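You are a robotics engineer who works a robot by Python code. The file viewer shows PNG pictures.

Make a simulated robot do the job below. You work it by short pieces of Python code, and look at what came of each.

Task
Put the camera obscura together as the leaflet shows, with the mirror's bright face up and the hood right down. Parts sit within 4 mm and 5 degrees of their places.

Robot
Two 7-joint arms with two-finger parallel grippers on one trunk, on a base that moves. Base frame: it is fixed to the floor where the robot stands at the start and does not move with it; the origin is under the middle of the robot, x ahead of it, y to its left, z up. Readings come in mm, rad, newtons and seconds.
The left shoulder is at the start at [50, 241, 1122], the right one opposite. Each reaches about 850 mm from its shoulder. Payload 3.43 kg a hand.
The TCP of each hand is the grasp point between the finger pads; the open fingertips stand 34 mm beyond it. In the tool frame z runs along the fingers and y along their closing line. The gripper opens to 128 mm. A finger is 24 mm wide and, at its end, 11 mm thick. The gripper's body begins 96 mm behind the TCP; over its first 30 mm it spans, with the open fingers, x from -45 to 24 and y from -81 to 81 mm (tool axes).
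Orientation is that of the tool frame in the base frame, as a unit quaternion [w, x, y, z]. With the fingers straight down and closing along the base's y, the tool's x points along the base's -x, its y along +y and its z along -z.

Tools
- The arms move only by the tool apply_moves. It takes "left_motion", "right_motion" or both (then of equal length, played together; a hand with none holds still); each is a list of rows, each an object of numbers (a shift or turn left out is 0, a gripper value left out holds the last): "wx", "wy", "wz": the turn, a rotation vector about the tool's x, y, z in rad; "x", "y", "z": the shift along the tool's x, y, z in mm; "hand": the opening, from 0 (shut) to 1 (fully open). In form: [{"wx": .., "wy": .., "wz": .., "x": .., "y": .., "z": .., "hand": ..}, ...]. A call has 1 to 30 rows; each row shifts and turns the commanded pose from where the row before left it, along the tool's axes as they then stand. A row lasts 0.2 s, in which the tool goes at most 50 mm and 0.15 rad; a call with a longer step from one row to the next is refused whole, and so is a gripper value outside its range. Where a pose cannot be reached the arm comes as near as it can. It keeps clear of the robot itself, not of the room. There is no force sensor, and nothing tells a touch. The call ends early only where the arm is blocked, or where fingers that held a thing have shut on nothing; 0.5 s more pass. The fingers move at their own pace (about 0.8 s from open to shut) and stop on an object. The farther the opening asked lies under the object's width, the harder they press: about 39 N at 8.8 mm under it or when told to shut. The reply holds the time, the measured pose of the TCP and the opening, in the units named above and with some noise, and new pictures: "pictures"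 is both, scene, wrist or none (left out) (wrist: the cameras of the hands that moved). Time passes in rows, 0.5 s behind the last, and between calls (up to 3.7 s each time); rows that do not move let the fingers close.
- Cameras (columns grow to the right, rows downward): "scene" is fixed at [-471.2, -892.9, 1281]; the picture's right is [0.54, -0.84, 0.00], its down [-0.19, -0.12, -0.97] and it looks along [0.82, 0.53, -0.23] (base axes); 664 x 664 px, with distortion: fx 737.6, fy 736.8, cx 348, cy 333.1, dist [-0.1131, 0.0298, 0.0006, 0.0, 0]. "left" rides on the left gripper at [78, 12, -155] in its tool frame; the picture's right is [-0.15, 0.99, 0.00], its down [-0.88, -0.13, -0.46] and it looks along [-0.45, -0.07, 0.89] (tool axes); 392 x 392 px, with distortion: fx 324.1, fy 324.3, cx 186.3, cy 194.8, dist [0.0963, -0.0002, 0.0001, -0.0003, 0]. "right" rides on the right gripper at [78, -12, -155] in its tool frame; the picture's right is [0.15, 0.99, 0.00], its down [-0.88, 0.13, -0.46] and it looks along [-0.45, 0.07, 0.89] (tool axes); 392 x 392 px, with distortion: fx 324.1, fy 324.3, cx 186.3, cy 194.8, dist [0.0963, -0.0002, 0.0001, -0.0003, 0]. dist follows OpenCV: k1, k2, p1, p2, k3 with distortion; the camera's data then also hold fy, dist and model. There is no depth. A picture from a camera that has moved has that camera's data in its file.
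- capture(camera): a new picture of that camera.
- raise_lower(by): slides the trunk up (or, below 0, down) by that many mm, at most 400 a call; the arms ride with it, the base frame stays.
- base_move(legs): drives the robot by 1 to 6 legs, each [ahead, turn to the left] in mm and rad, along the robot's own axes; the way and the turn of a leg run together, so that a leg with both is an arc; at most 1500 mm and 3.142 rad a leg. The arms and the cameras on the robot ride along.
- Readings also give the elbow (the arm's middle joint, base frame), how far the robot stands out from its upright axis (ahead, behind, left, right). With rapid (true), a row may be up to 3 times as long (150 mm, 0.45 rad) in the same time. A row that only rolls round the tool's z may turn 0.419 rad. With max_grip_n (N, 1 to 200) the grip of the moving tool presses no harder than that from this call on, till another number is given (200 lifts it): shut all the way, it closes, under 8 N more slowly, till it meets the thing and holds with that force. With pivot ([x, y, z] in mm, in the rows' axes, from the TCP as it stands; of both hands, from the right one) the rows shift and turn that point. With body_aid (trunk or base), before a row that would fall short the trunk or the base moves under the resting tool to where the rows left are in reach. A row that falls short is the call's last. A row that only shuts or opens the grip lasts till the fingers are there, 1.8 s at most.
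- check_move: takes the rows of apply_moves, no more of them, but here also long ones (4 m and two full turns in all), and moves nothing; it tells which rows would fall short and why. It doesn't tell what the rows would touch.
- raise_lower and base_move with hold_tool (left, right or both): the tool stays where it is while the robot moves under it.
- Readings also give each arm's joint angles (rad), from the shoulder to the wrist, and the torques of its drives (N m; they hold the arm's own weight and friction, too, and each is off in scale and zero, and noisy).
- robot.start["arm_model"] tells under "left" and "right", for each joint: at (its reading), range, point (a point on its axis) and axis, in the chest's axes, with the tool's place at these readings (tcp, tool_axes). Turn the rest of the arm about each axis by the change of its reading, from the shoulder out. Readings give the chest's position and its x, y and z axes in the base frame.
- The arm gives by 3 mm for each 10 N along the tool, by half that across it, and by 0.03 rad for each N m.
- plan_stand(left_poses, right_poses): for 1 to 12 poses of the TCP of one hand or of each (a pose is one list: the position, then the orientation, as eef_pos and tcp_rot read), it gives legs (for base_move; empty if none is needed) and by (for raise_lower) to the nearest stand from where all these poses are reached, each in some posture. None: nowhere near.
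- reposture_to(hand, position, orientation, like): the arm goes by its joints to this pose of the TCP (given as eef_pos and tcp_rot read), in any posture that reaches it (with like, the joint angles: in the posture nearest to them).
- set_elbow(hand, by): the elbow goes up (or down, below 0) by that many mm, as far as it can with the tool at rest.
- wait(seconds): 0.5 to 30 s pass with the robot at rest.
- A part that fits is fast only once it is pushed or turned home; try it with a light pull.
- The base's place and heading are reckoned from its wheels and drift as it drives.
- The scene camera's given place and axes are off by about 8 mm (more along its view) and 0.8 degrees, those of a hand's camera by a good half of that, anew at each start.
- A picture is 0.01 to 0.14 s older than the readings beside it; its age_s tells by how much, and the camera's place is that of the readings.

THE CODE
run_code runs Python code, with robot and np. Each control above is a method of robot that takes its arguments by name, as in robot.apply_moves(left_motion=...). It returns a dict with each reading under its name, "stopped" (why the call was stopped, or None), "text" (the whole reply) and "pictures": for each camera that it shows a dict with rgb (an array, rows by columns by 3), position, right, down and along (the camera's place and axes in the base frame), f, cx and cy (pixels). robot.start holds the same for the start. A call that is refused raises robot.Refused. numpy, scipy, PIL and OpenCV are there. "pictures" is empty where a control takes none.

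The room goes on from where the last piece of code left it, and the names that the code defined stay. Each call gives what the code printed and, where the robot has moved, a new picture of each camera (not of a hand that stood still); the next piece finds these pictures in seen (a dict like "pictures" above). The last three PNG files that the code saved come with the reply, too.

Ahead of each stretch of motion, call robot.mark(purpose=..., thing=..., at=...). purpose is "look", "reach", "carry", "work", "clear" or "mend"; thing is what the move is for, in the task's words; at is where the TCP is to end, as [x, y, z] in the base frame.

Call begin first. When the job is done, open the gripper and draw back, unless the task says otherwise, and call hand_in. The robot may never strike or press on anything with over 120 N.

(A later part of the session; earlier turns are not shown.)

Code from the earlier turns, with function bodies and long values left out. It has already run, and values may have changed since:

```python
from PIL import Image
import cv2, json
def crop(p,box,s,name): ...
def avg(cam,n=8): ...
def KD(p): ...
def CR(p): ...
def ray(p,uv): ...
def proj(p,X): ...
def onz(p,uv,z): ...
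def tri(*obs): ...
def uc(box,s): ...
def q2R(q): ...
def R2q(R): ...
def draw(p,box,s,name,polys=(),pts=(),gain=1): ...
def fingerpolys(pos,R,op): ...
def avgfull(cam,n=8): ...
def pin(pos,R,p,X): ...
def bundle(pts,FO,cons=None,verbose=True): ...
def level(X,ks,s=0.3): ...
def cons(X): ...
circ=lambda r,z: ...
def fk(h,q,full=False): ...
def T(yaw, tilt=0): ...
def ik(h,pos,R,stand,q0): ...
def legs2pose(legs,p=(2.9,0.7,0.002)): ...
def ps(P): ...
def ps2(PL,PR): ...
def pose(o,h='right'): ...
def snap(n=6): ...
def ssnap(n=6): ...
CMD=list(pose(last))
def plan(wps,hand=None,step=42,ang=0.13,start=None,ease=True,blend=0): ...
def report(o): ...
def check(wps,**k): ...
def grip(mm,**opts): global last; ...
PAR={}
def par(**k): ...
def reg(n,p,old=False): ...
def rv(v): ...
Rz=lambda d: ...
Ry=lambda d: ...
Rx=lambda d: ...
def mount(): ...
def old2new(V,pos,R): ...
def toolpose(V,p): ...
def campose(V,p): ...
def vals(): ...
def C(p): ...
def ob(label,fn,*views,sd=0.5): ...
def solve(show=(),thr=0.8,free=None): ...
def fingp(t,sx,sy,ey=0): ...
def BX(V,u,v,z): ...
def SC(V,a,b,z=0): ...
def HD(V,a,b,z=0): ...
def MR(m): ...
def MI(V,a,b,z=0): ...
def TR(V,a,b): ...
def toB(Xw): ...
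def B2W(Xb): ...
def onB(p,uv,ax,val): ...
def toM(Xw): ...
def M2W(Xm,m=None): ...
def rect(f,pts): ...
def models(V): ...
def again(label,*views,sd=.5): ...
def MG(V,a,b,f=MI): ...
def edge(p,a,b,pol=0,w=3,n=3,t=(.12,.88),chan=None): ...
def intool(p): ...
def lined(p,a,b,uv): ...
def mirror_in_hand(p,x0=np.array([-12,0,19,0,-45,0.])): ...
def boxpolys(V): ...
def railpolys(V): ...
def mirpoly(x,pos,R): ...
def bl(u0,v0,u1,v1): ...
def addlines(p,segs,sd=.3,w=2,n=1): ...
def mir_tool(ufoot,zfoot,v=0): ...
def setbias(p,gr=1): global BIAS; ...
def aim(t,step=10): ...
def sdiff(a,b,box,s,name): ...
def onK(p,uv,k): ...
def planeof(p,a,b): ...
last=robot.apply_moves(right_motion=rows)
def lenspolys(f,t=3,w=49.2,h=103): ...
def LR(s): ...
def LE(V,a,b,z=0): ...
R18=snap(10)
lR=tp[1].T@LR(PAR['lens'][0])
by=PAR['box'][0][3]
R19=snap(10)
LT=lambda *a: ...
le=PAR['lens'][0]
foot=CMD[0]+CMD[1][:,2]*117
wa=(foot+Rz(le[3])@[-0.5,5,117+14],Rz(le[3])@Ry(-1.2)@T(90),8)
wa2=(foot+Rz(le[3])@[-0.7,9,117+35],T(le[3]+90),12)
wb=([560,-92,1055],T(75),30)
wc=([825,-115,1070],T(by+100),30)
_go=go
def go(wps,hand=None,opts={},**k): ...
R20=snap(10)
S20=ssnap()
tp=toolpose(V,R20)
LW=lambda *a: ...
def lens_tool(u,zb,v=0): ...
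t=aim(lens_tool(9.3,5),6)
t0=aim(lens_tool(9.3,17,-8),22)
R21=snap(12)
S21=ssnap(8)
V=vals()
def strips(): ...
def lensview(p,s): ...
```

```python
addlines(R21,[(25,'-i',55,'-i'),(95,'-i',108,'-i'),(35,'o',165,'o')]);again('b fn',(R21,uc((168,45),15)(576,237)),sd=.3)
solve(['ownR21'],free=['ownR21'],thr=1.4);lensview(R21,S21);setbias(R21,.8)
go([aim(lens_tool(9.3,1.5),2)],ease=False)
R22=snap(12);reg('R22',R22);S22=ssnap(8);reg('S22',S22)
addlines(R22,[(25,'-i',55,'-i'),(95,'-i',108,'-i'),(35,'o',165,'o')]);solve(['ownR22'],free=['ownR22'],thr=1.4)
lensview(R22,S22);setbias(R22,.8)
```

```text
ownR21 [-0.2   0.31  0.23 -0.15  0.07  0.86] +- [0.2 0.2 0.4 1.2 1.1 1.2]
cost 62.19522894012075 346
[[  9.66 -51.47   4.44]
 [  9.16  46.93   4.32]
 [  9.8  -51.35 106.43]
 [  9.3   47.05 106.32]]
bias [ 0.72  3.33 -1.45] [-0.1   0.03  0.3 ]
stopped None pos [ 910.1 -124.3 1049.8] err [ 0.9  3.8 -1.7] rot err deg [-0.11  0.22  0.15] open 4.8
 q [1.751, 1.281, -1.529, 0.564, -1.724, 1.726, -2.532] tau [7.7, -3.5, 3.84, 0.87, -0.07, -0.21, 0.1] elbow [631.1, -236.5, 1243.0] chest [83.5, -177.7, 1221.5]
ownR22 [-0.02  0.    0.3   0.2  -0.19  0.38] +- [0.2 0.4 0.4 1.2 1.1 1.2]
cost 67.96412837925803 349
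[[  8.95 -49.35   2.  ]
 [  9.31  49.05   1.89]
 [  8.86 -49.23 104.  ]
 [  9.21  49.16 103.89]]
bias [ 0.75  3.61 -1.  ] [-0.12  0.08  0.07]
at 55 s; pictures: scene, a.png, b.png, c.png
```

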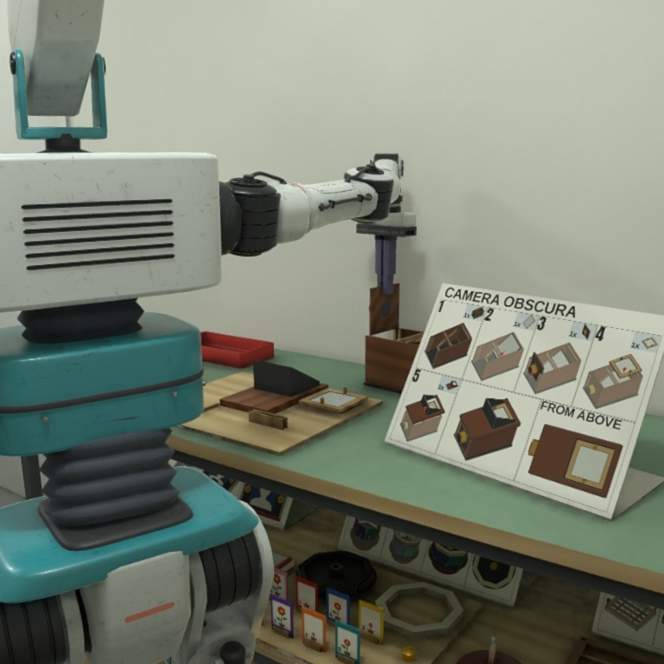

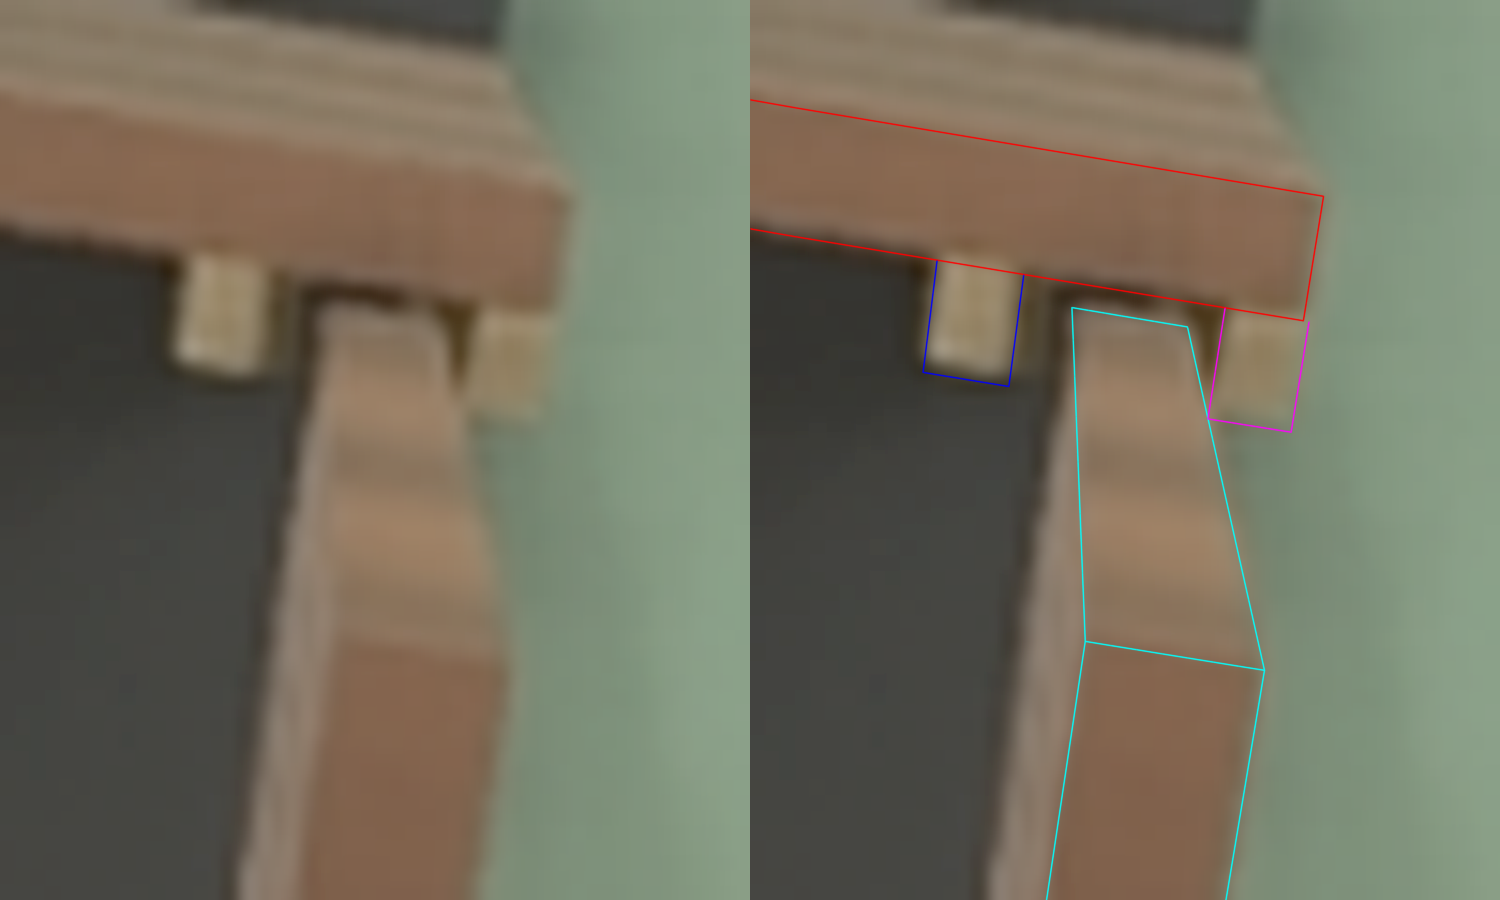

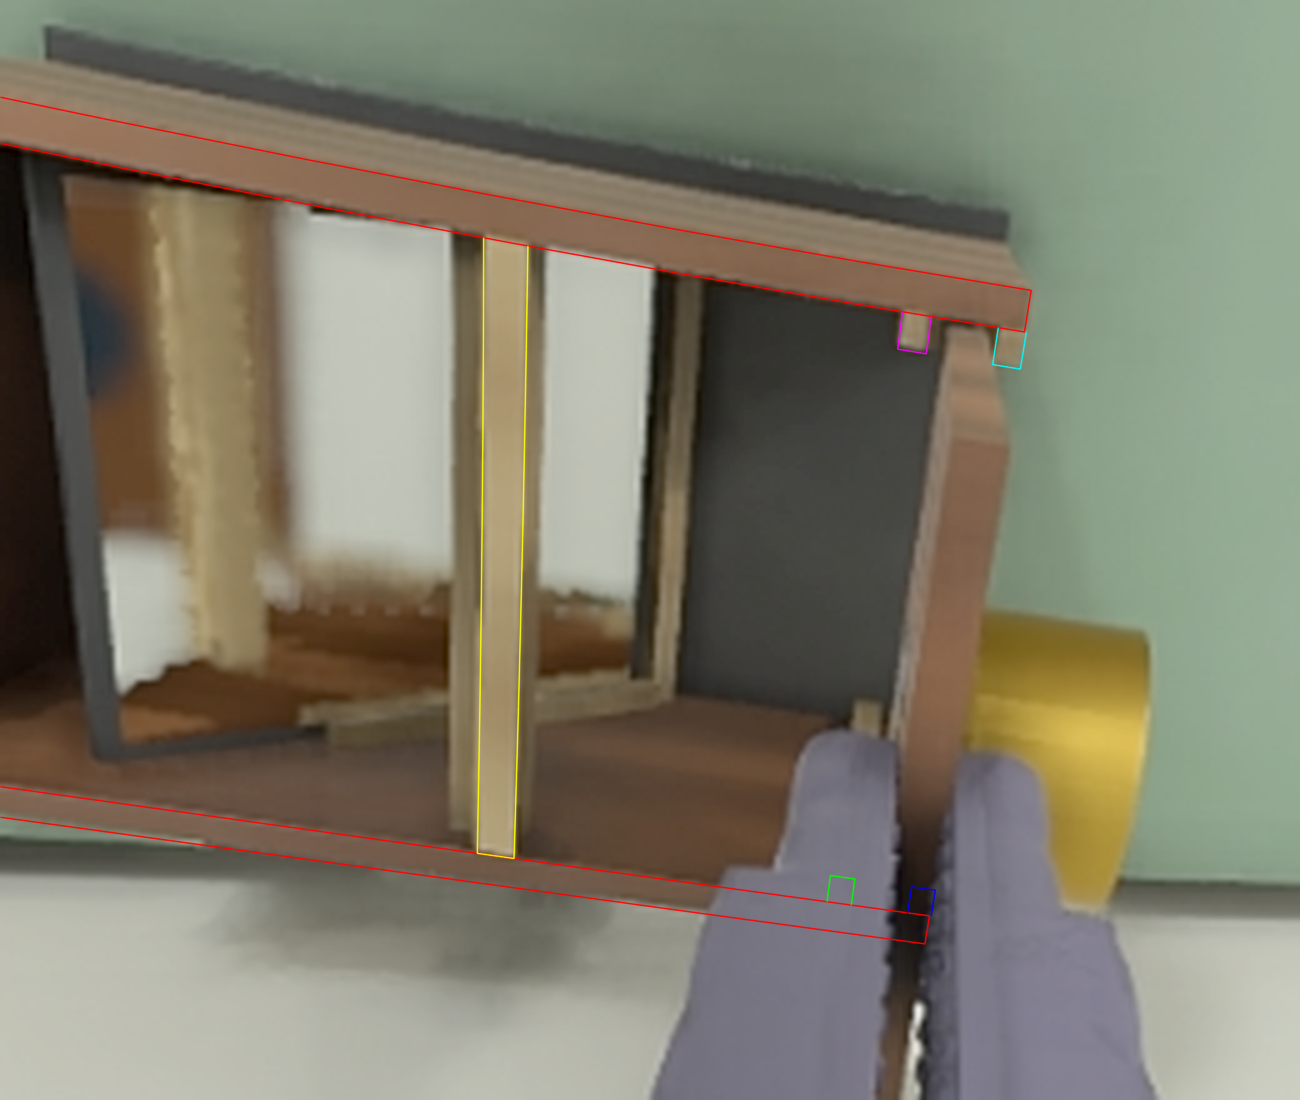

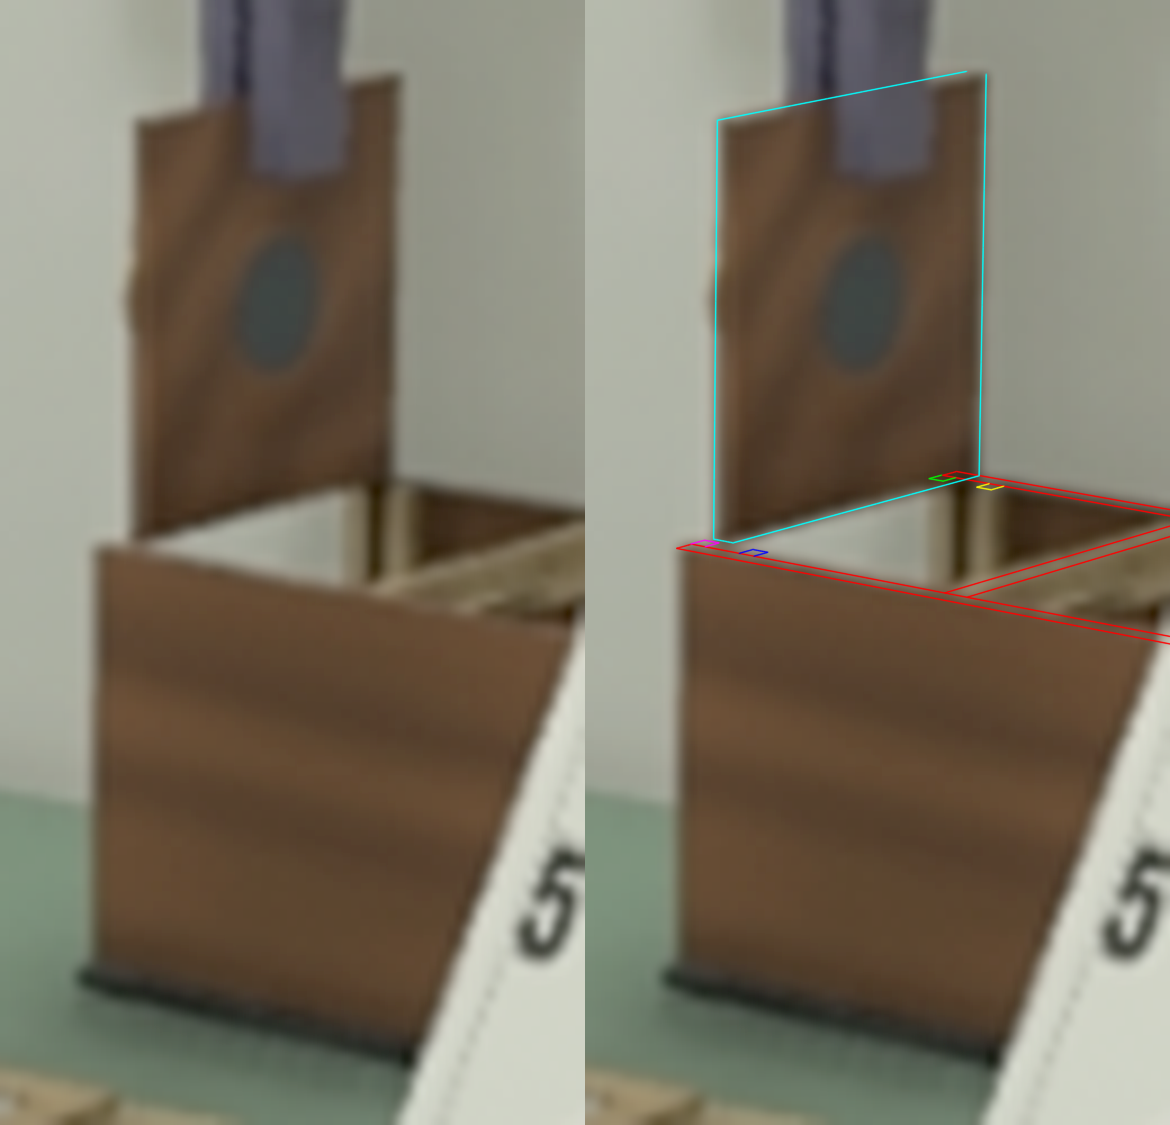

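```python
robot.mark(purpose='work',thing='lens board',at=lens_tool(9.3,-103.4)[0].round().tolist())
go([aim(lens_tool(9.3,-10),3)],ease=False)
dz=pose(last)[0][2]-CMD[0][2]-BIAS[0][2]
R23=snap(6);reg('R23',R23);S23=ssnap(4);reg('S23',S23)
g=lambda p:p['rgb'][122:182,200:235].astype(np.float32)@np.float32([1,0,-1])
sh=cv2.phaseCorrelate(g(R22),g(R23))[0];print(dz,sh)
if dz<2 and np.hypot(*sh)<.6:
    go([aim(lens_tool(9.3,-60),8)])
    R23=snap(8);reg('R23',R23);S23=ssnap(6);reg('S23',S23)
lensview(R23,S23)
```

```text
stopped None pos [ 912.  -124.7 1037.9] err [ 2.8  3.7 -1.7] rot err deg [-0.13  0.27 -0.07] open 4.8
 q [1.714, 1.29, -1.529, 0.572, -1.7, 1.7, -2.531] tau [7.68, -2.78, 4.24, -0.11, -0.08, -0.32, 0.04] elbow [633.1, -238.5, 1240.7] chest [83.5, -177.7, 1221.5]
-0.6606364304552699 (0.005760216708413424, 0.12201536272470648)
stopped None pos [ 909.7 -125.5  988.5] err [ 0.5  2.9 -1.1] rot err deg [-0.13  0.27 -0.07] open 4.8
 q [1.559, 1.311, -1.529, 0.604, -1.593, 1.583, -2.512] tau [8.13, -0.9, 4.17, -0.2, -0.21, -0.28, 0.13] elbow [635.0, -245.2, 1222.6] chest [83.5, -177.7, 1221.5]
[[ 10.18 -48.44 -59.32]
 [ 10.56  49.96 -59.56]
 [ 10.13 -48.19  42.68]
 [ 10.51  50.21  42.44]]
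at 58 s; pictures: scene, right, a.png, b.png, c.png
```

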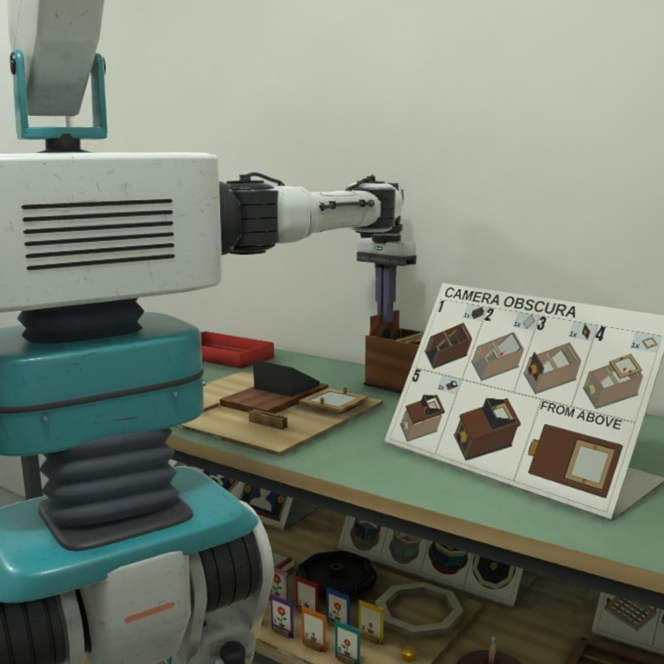

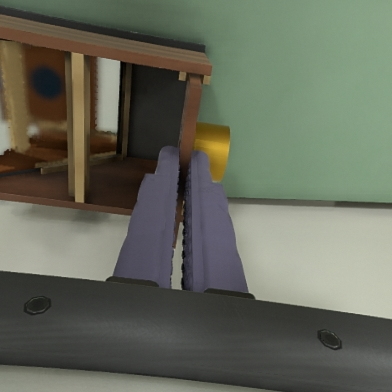

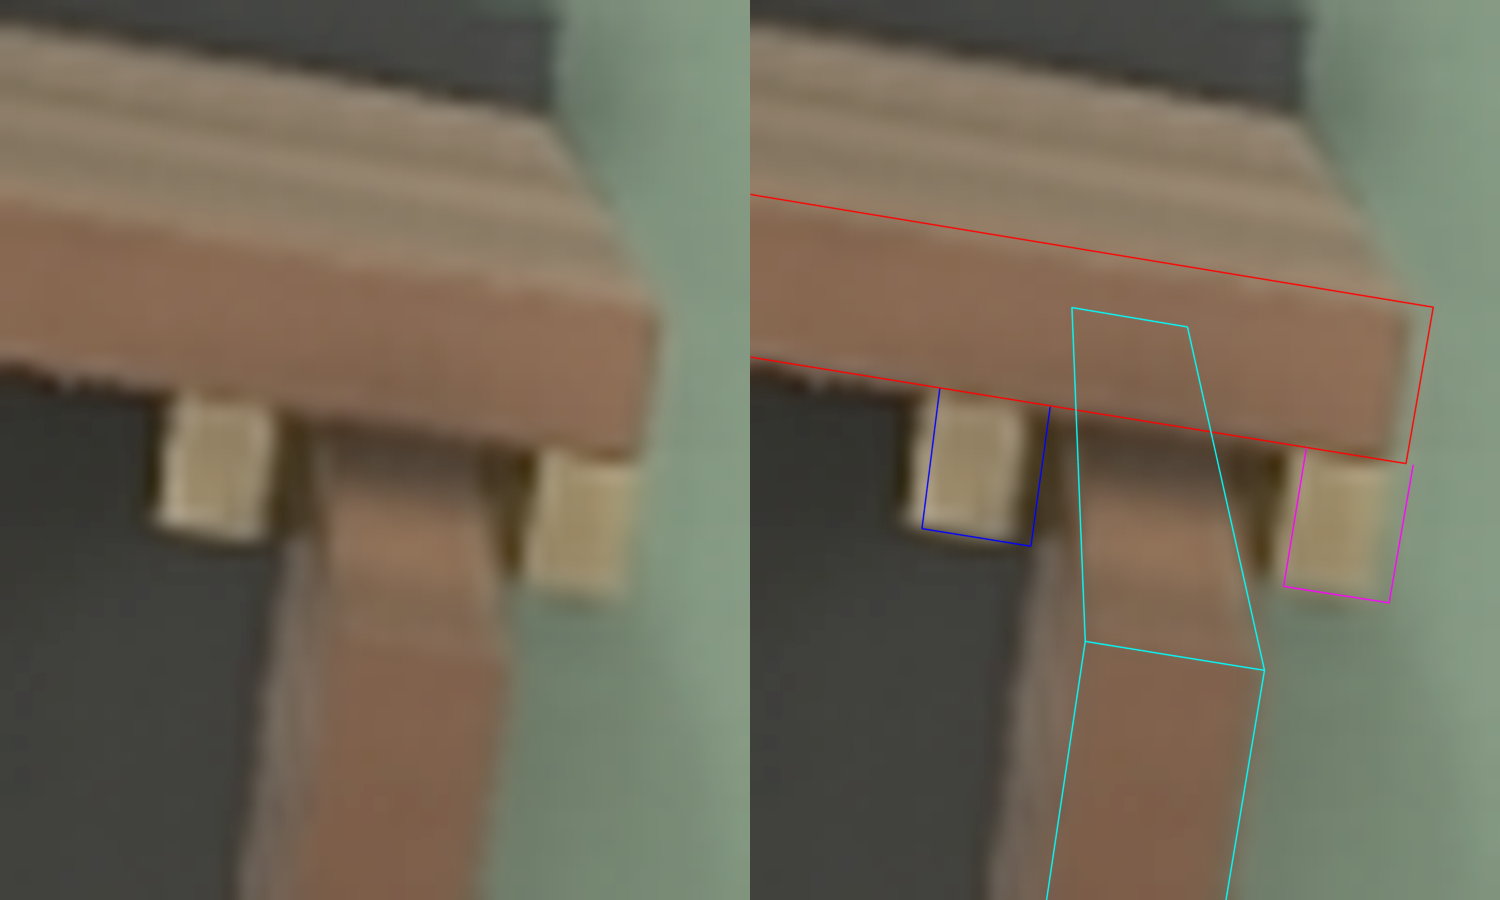

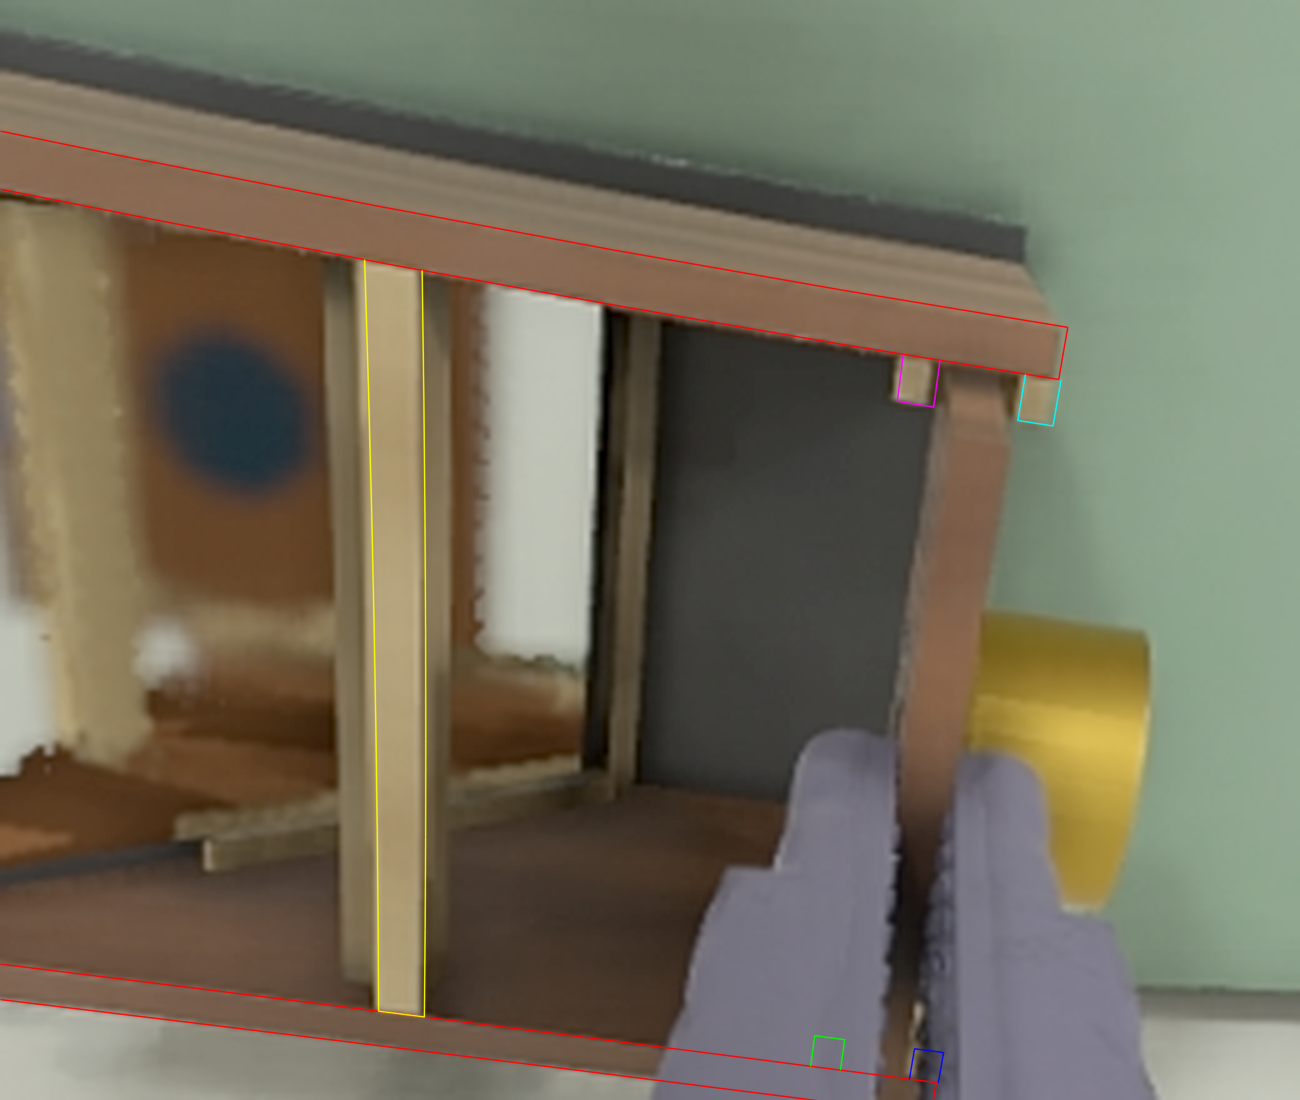

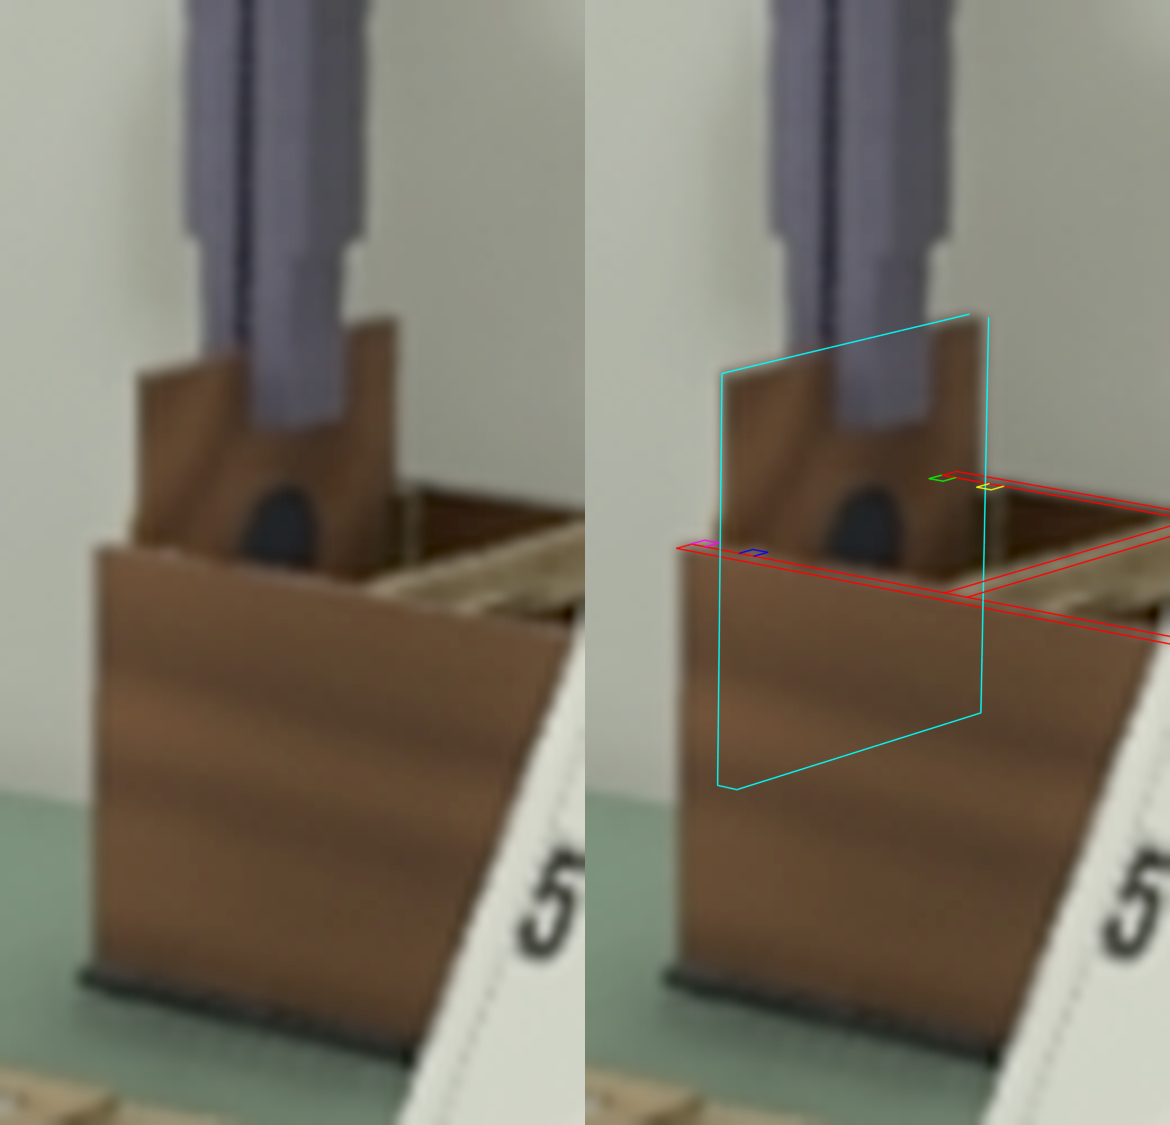

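```python
go([aim(lens_tool(9.2,-98,-.3),8),aim(lens_tool(9.2,-105.5,-.3),3)])
R24=snap(8);reg('R24',R24);S24=ssnap(6);reg('S24',S24)
lensview(R24,S24)
Image.fromarray(np.hstack([draw(C(R24),(168,60,228,120),15,None,gain=1.4)])).save('a.png')
```

```text
stopped None pos [ 910.7 -124.5  947. ] err [1.8 3.8 2.9] rot err deg [-0.13  0.16 -0.07] open 4.8
 q [1.421, 1.299, -1.531, 0.585, -1.503, 1.477, -2.524] tau [4.9, 0.63, 3.14, -0.72, 0.22, -0.03, 0.08] elbow [634.3, -244.2, 1205.7] chest [82.6, -178.3, 1221.8]
[[   9.05  -48.04 -101.77]
 [   9.26   50.36 -101.8 ]
 [   9.1   -48.01    0.23]
 [   9.31   50.39    0.2 ]]
at 60 s; pictures: scene, right, b.png, c.png, a.png
```

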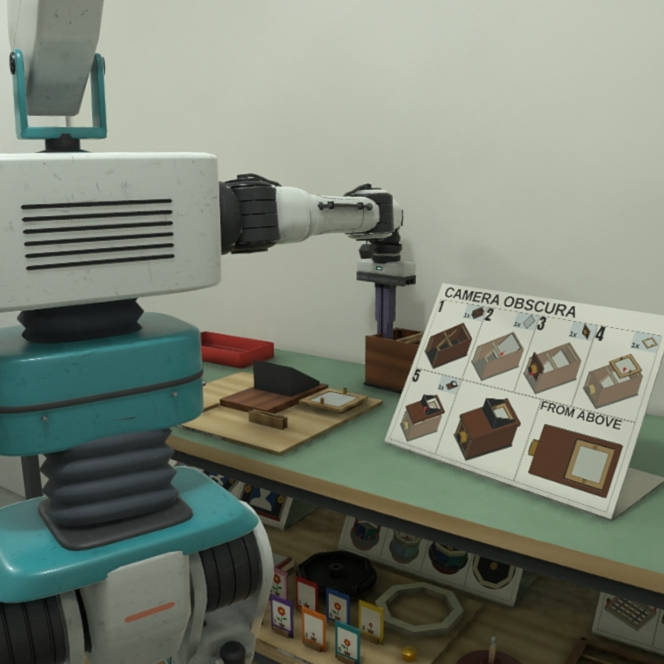

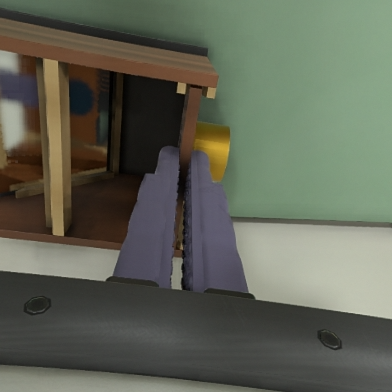

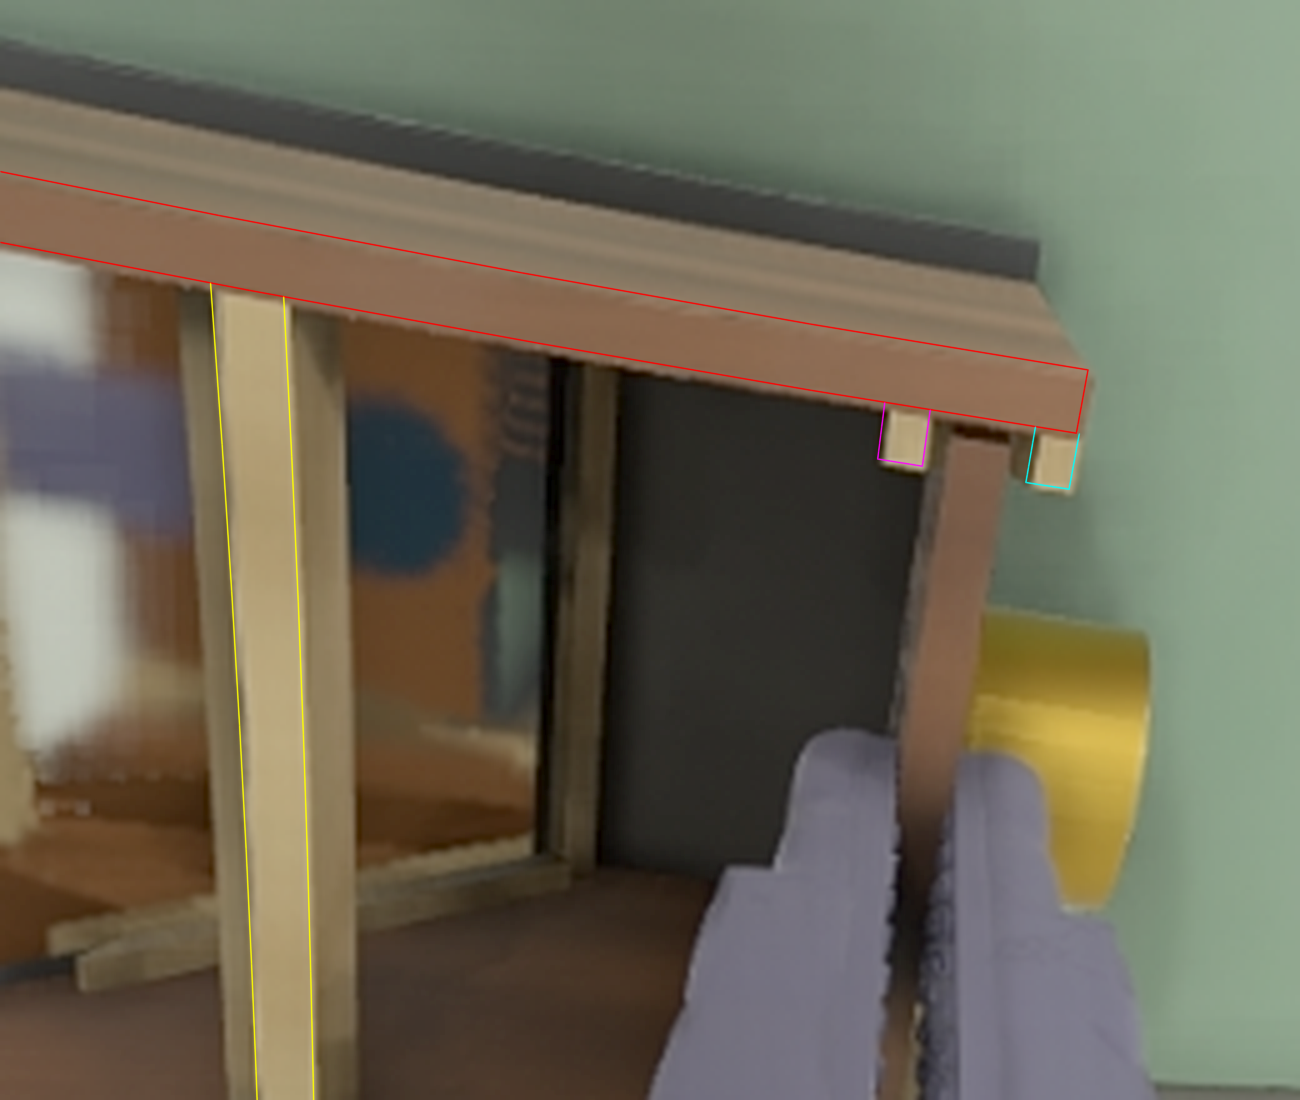

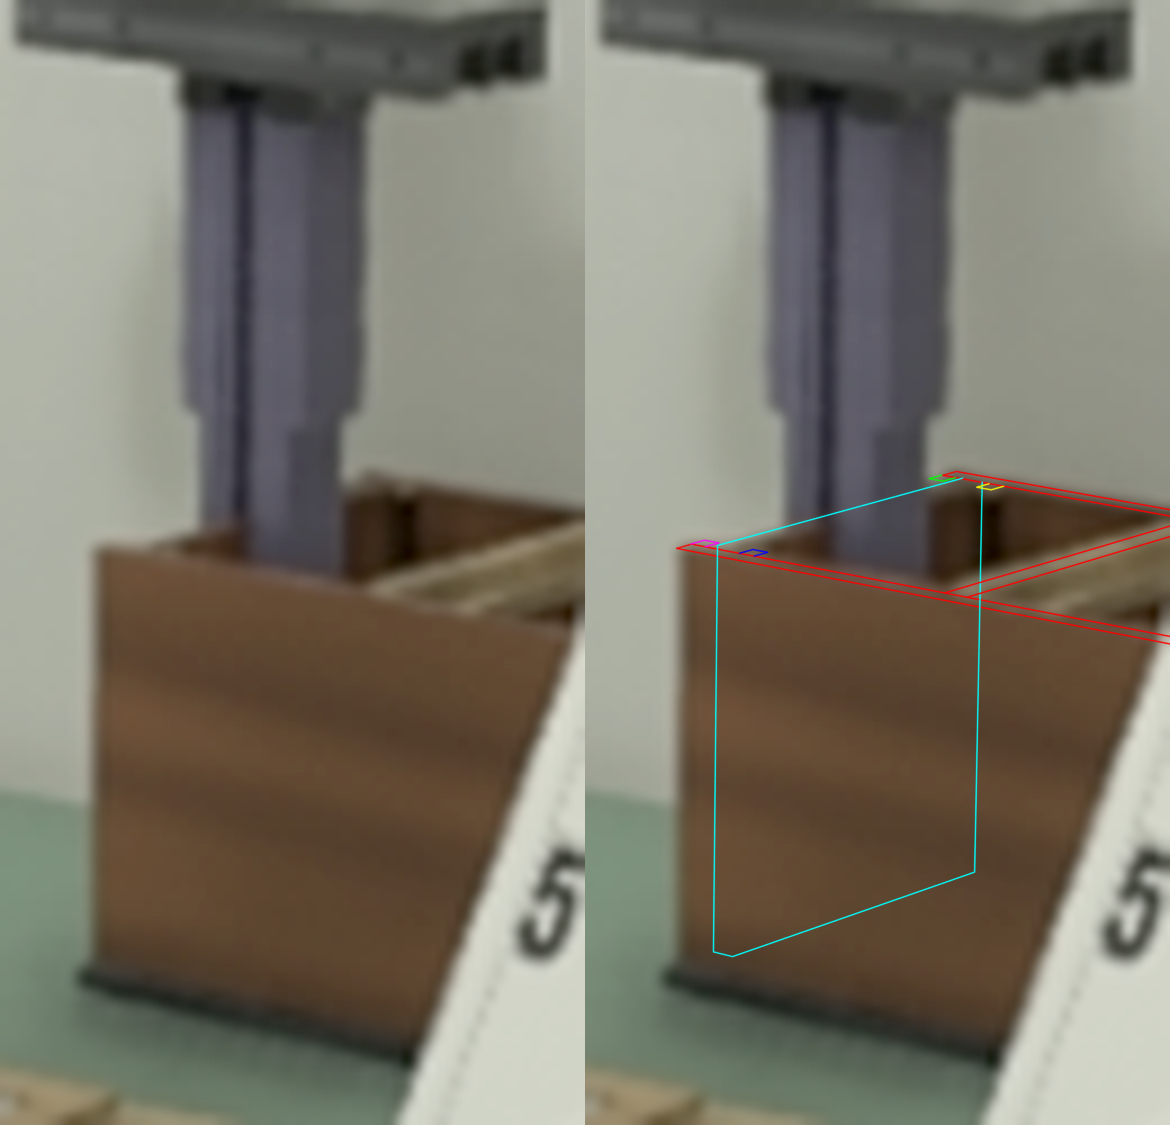

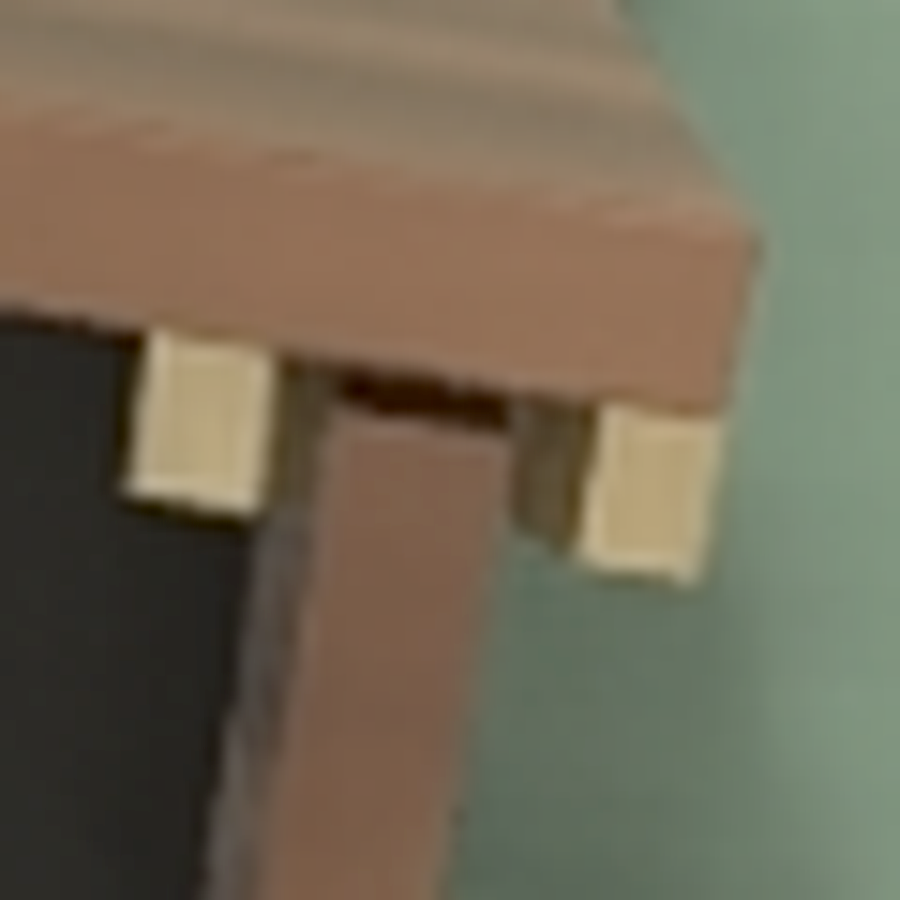

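```python
robot.mark(purpose='clear',thing='lens board',at=(CMD[0]+[0,0,50]).round().tolist())
go([(CMD[0]+[0,0,3],CMD[1],1.6)],hand=24,ease=False)
assert last['right_opening']>15
sc=PAR['scr'][0];Rs=T(sc[3]-90);psn=sc[:3]+[0,0,34+3]
wa=(CMD[0]+[0,0,52],CMD[1],18);wb=([800,-132,1005],T(-50));wc=([700,-138,965],T(-88));wd=(psn+[0,0,42]-BIAS[0],Rs,25)
rows,e=plan([wa,wb,wc,wd],blend=.8)
for i,r_ in enumerate(rows):
    if i>=4: r_['hand']=106/128
t=robot.check_move(right_motion=rows)['text'];print(len(rows),t);assert 'every row' in t
robot.mark(purpose='reach',thing='screen',at=psn.round().tolist())
last=robot.apply_moves(right_motion=rows);CMD[:]=e;report(last)
R25=snap(10);reg('R25',R25);S25=ssnap();reg('S25',S25);V=vals()
kn=[SC(V,a*V['sd_'][2],0,V['sd_'][3]) for a in(-1,1)]
draw(C(R25),(60,70,320,290),5.5,'a.png',models(V)[3:4],pts=kn,gain=1.1)
draw(C(S25),(290,315,430,425),9,'b.png',fingerpolys(*toolpose(V,R25),106),gain=1.4)
```

```text
stopped None pos [ 911.1 -124.   946.8] err [ 2.2  4.3 -0.3] rot err deg [-0.13  0.16 -0.07] open 23.8
 q [1.422, 1.3, -1.531, 0.588, -1.506, 1.478, -2.522] tau [7.75, 1.57, 4.03, -0.6, -0.06, -0.17, 0.08] elbow [634.3, -244.2, 1205.7] chest [83.2, -178.1, 1222.3]
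17 every row is in reach
stopped None pos [ 681.5 -140.   922.6] err [0.5 2.  0.3] rot err deg [-0.16  0.    0.34] open 106.0
 q [1.567, 1.895, -1.775, 1.962, -1.651, 1.381, -0.286] tau [2.0, -0.21, 6.46, -0.28, 0.01, -0.11, 0.02] elbow [568.8, -413.2, 1219.5] chest [83.2, -178.2, 1221.9]
at 65 s; pictures: scene, right, a.png, b.png
```

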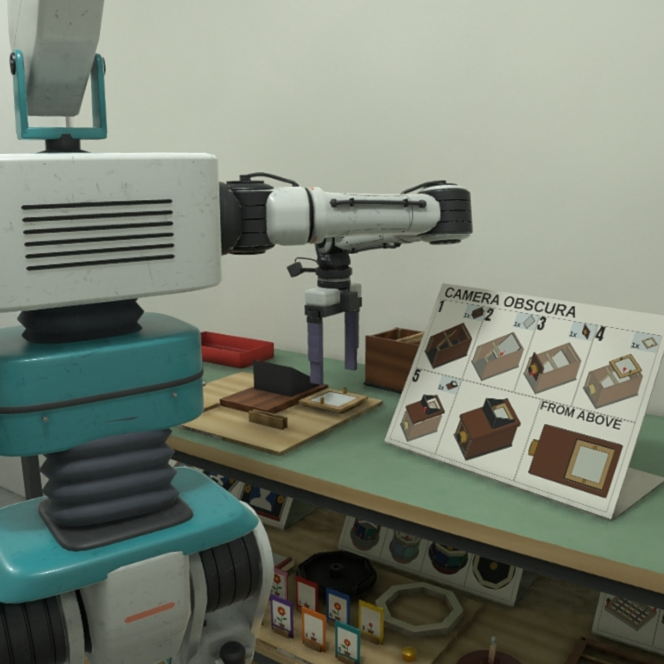

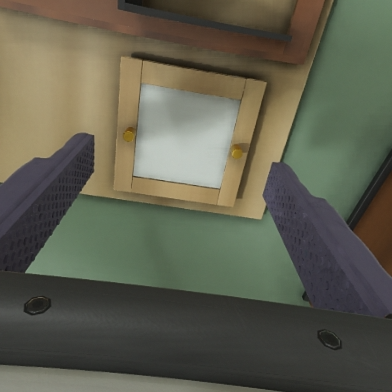

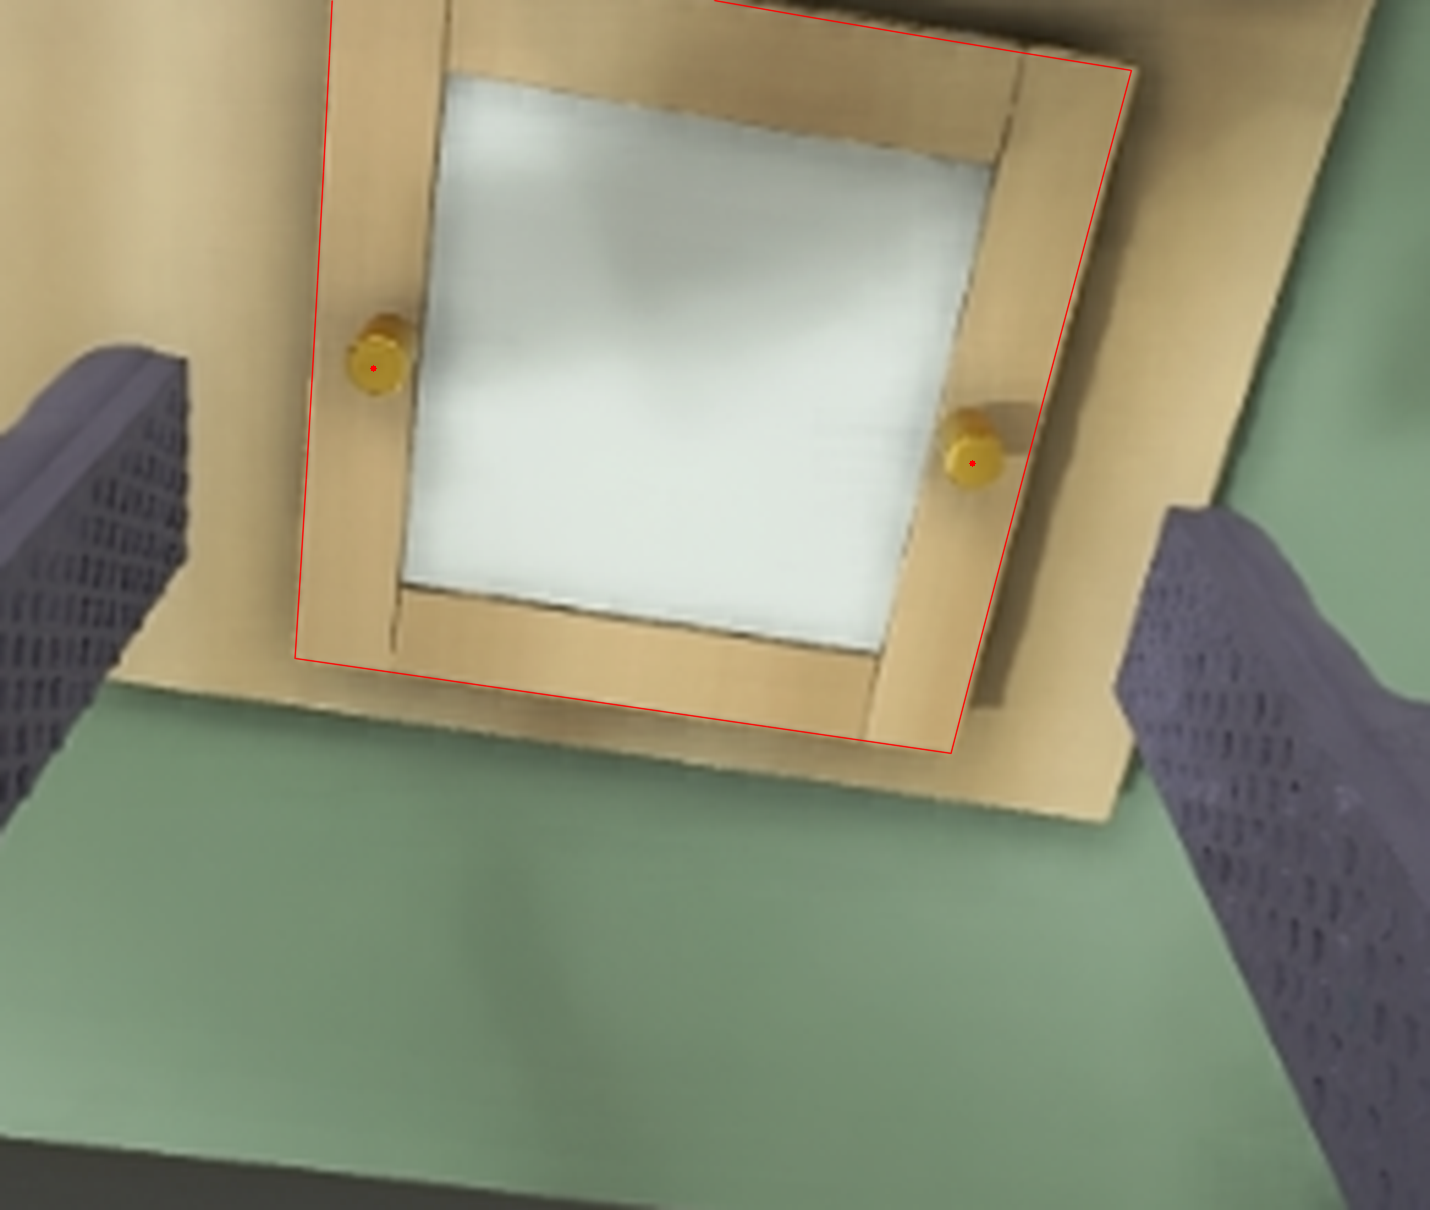

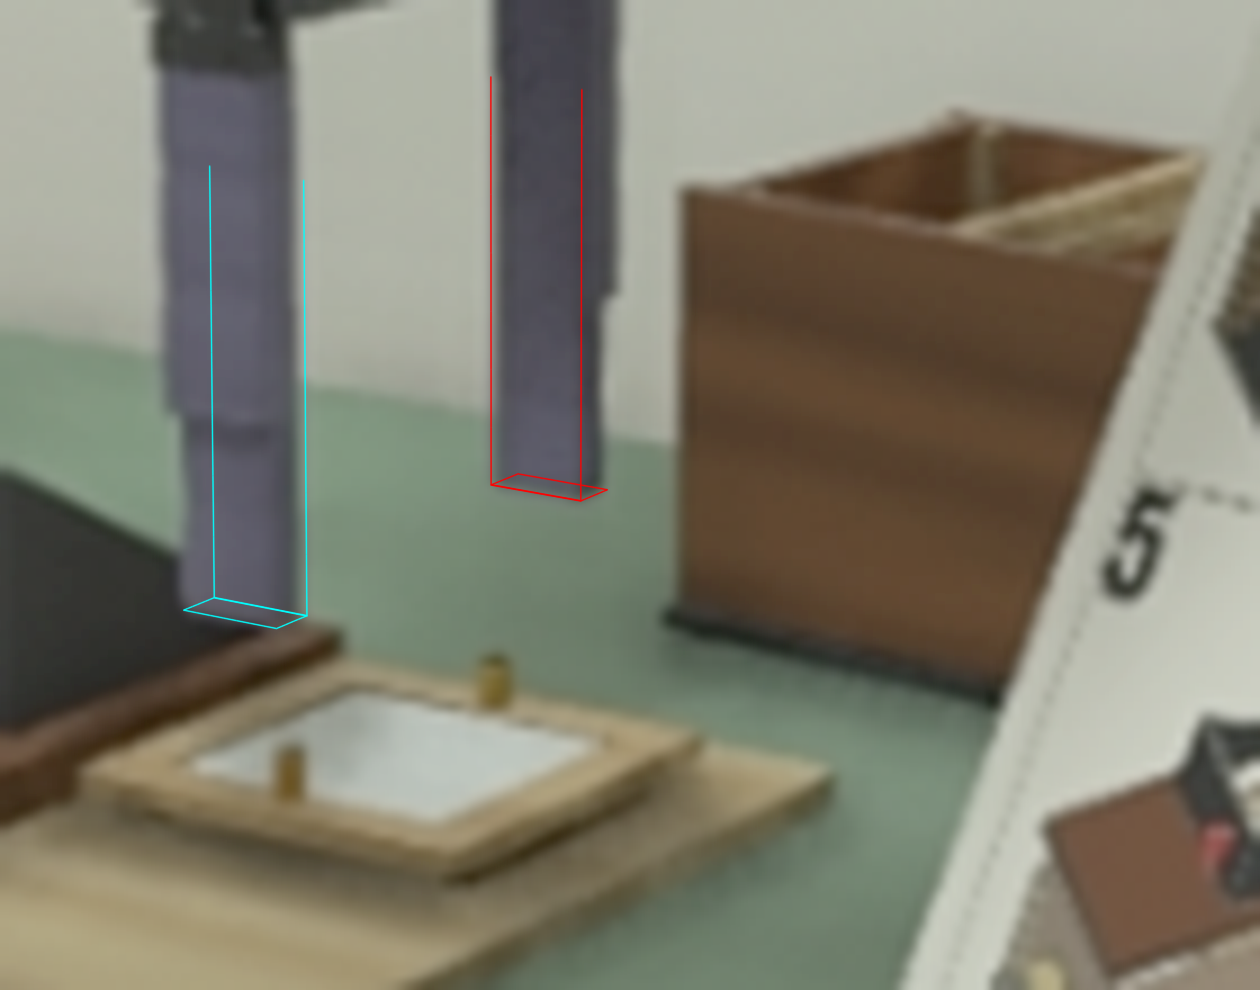

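```python
us=uc((60,70),5.5)
again('kn',(R25,us(376,366)));again('kf',(R25,us(974,462)));again('scr_fl',(R25,us(1137,67)));again('scr_fr',(R25,us(953,752)));again('t fr',(R25,us(1108,823)))
solve(['scr','sd_','ownR25'],free=['scr','sd_','ownR25','ownR4','ownR2'],thr=1.4);setbias(R25,.6)
sc=PAR['scr'][0];Rs=T(sc[3]-90);psn=sc[:3]+[0,0,34+3]
robot.mark(purpose='reach',thing='screen',at=psn.round().tolist())
go([aim((psn,Rs),12)],hand=98)
R26=snap(8);reg('R26',R26)
grip(0,max_grip_n=20)
R27=snap(10);reg('R27',R27);S27=ssnap();reg('S27',S27);V=vals()
draw(C(R27),(70,10,330,230),5.5,'a.png',models(V)[3:4],gain=1.1)
sdiff(S25,S27,(295,365,375,420),10,'b.png')
for p in (R26,R27):
    tp=toolpose(V,p);print(tp[1].T@(sc[:3]-tp[0]),(tp[1].T@Rz(sc[3])).round(4).tolist())
```

```text
scr [ 681.84 -138.35  842.26   -2.12] +- [0.2 0.2 0.4 0.1]
sd_ [48.92 48.83 39.21 10.89 35.   36.  ] +- [0.2 0.2 0.2 0.5 5.  5. ]
ownR25 [-0.1  -0.13 -0.06  0.11 -0.04 -0.5 ] +- [0.2 0.2 0.4 1.2 1.2 1.2]
cost 70.77434480652238 359
bias [1.21 2.12 0.72] [-0.1   0.04  0.25]
stopped None pos [ 680.4 -138.5  878.4] err [-0.2  2.  -0.1] rot err deg [-0.26  0.04  0.1 ] open 97.9
 q [1.553, 1.847, -1.915, 1.922, -1.695, 1.236, -0.255] tau [1.95, 0.03, 6.17, 0.02, -0.13, -0.24, 0.02] elbow [579.8, -399.8, 1216.0] chest [83.2, -178.2, 1222.4]
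stopped None pos [ 680.5 -138.5  878.4] err [-0.1  2.  -0.1] rot err deg [-0.26  0.2   0.1 ] open 85.2
 q [1.553, 1.847, -1.915, 1.922, -1.695, 1.236, -0.257] tau [2.16, -0.5, 6.12, -0.02, -0.07, -0.12, 0.08] elbow [579.8, -399.6, 1217.9] chest [83.2, -178.2, 1222.4]
[ 0.03  0.7  36.5 ] [[0.003, 1.0, -0.0038], [1.0, -0.003, 0.0002], [0.0002, -0.0038, -1.0]]
[-0.01  0.66 36.48] [[0.0029, 1.0, -0.0036], [1.0, -0.0029, -0.0013], [-0.0013, -0.0036, -1.0]]
at 68 s; pictures: scene, right, a.png, b.png
```

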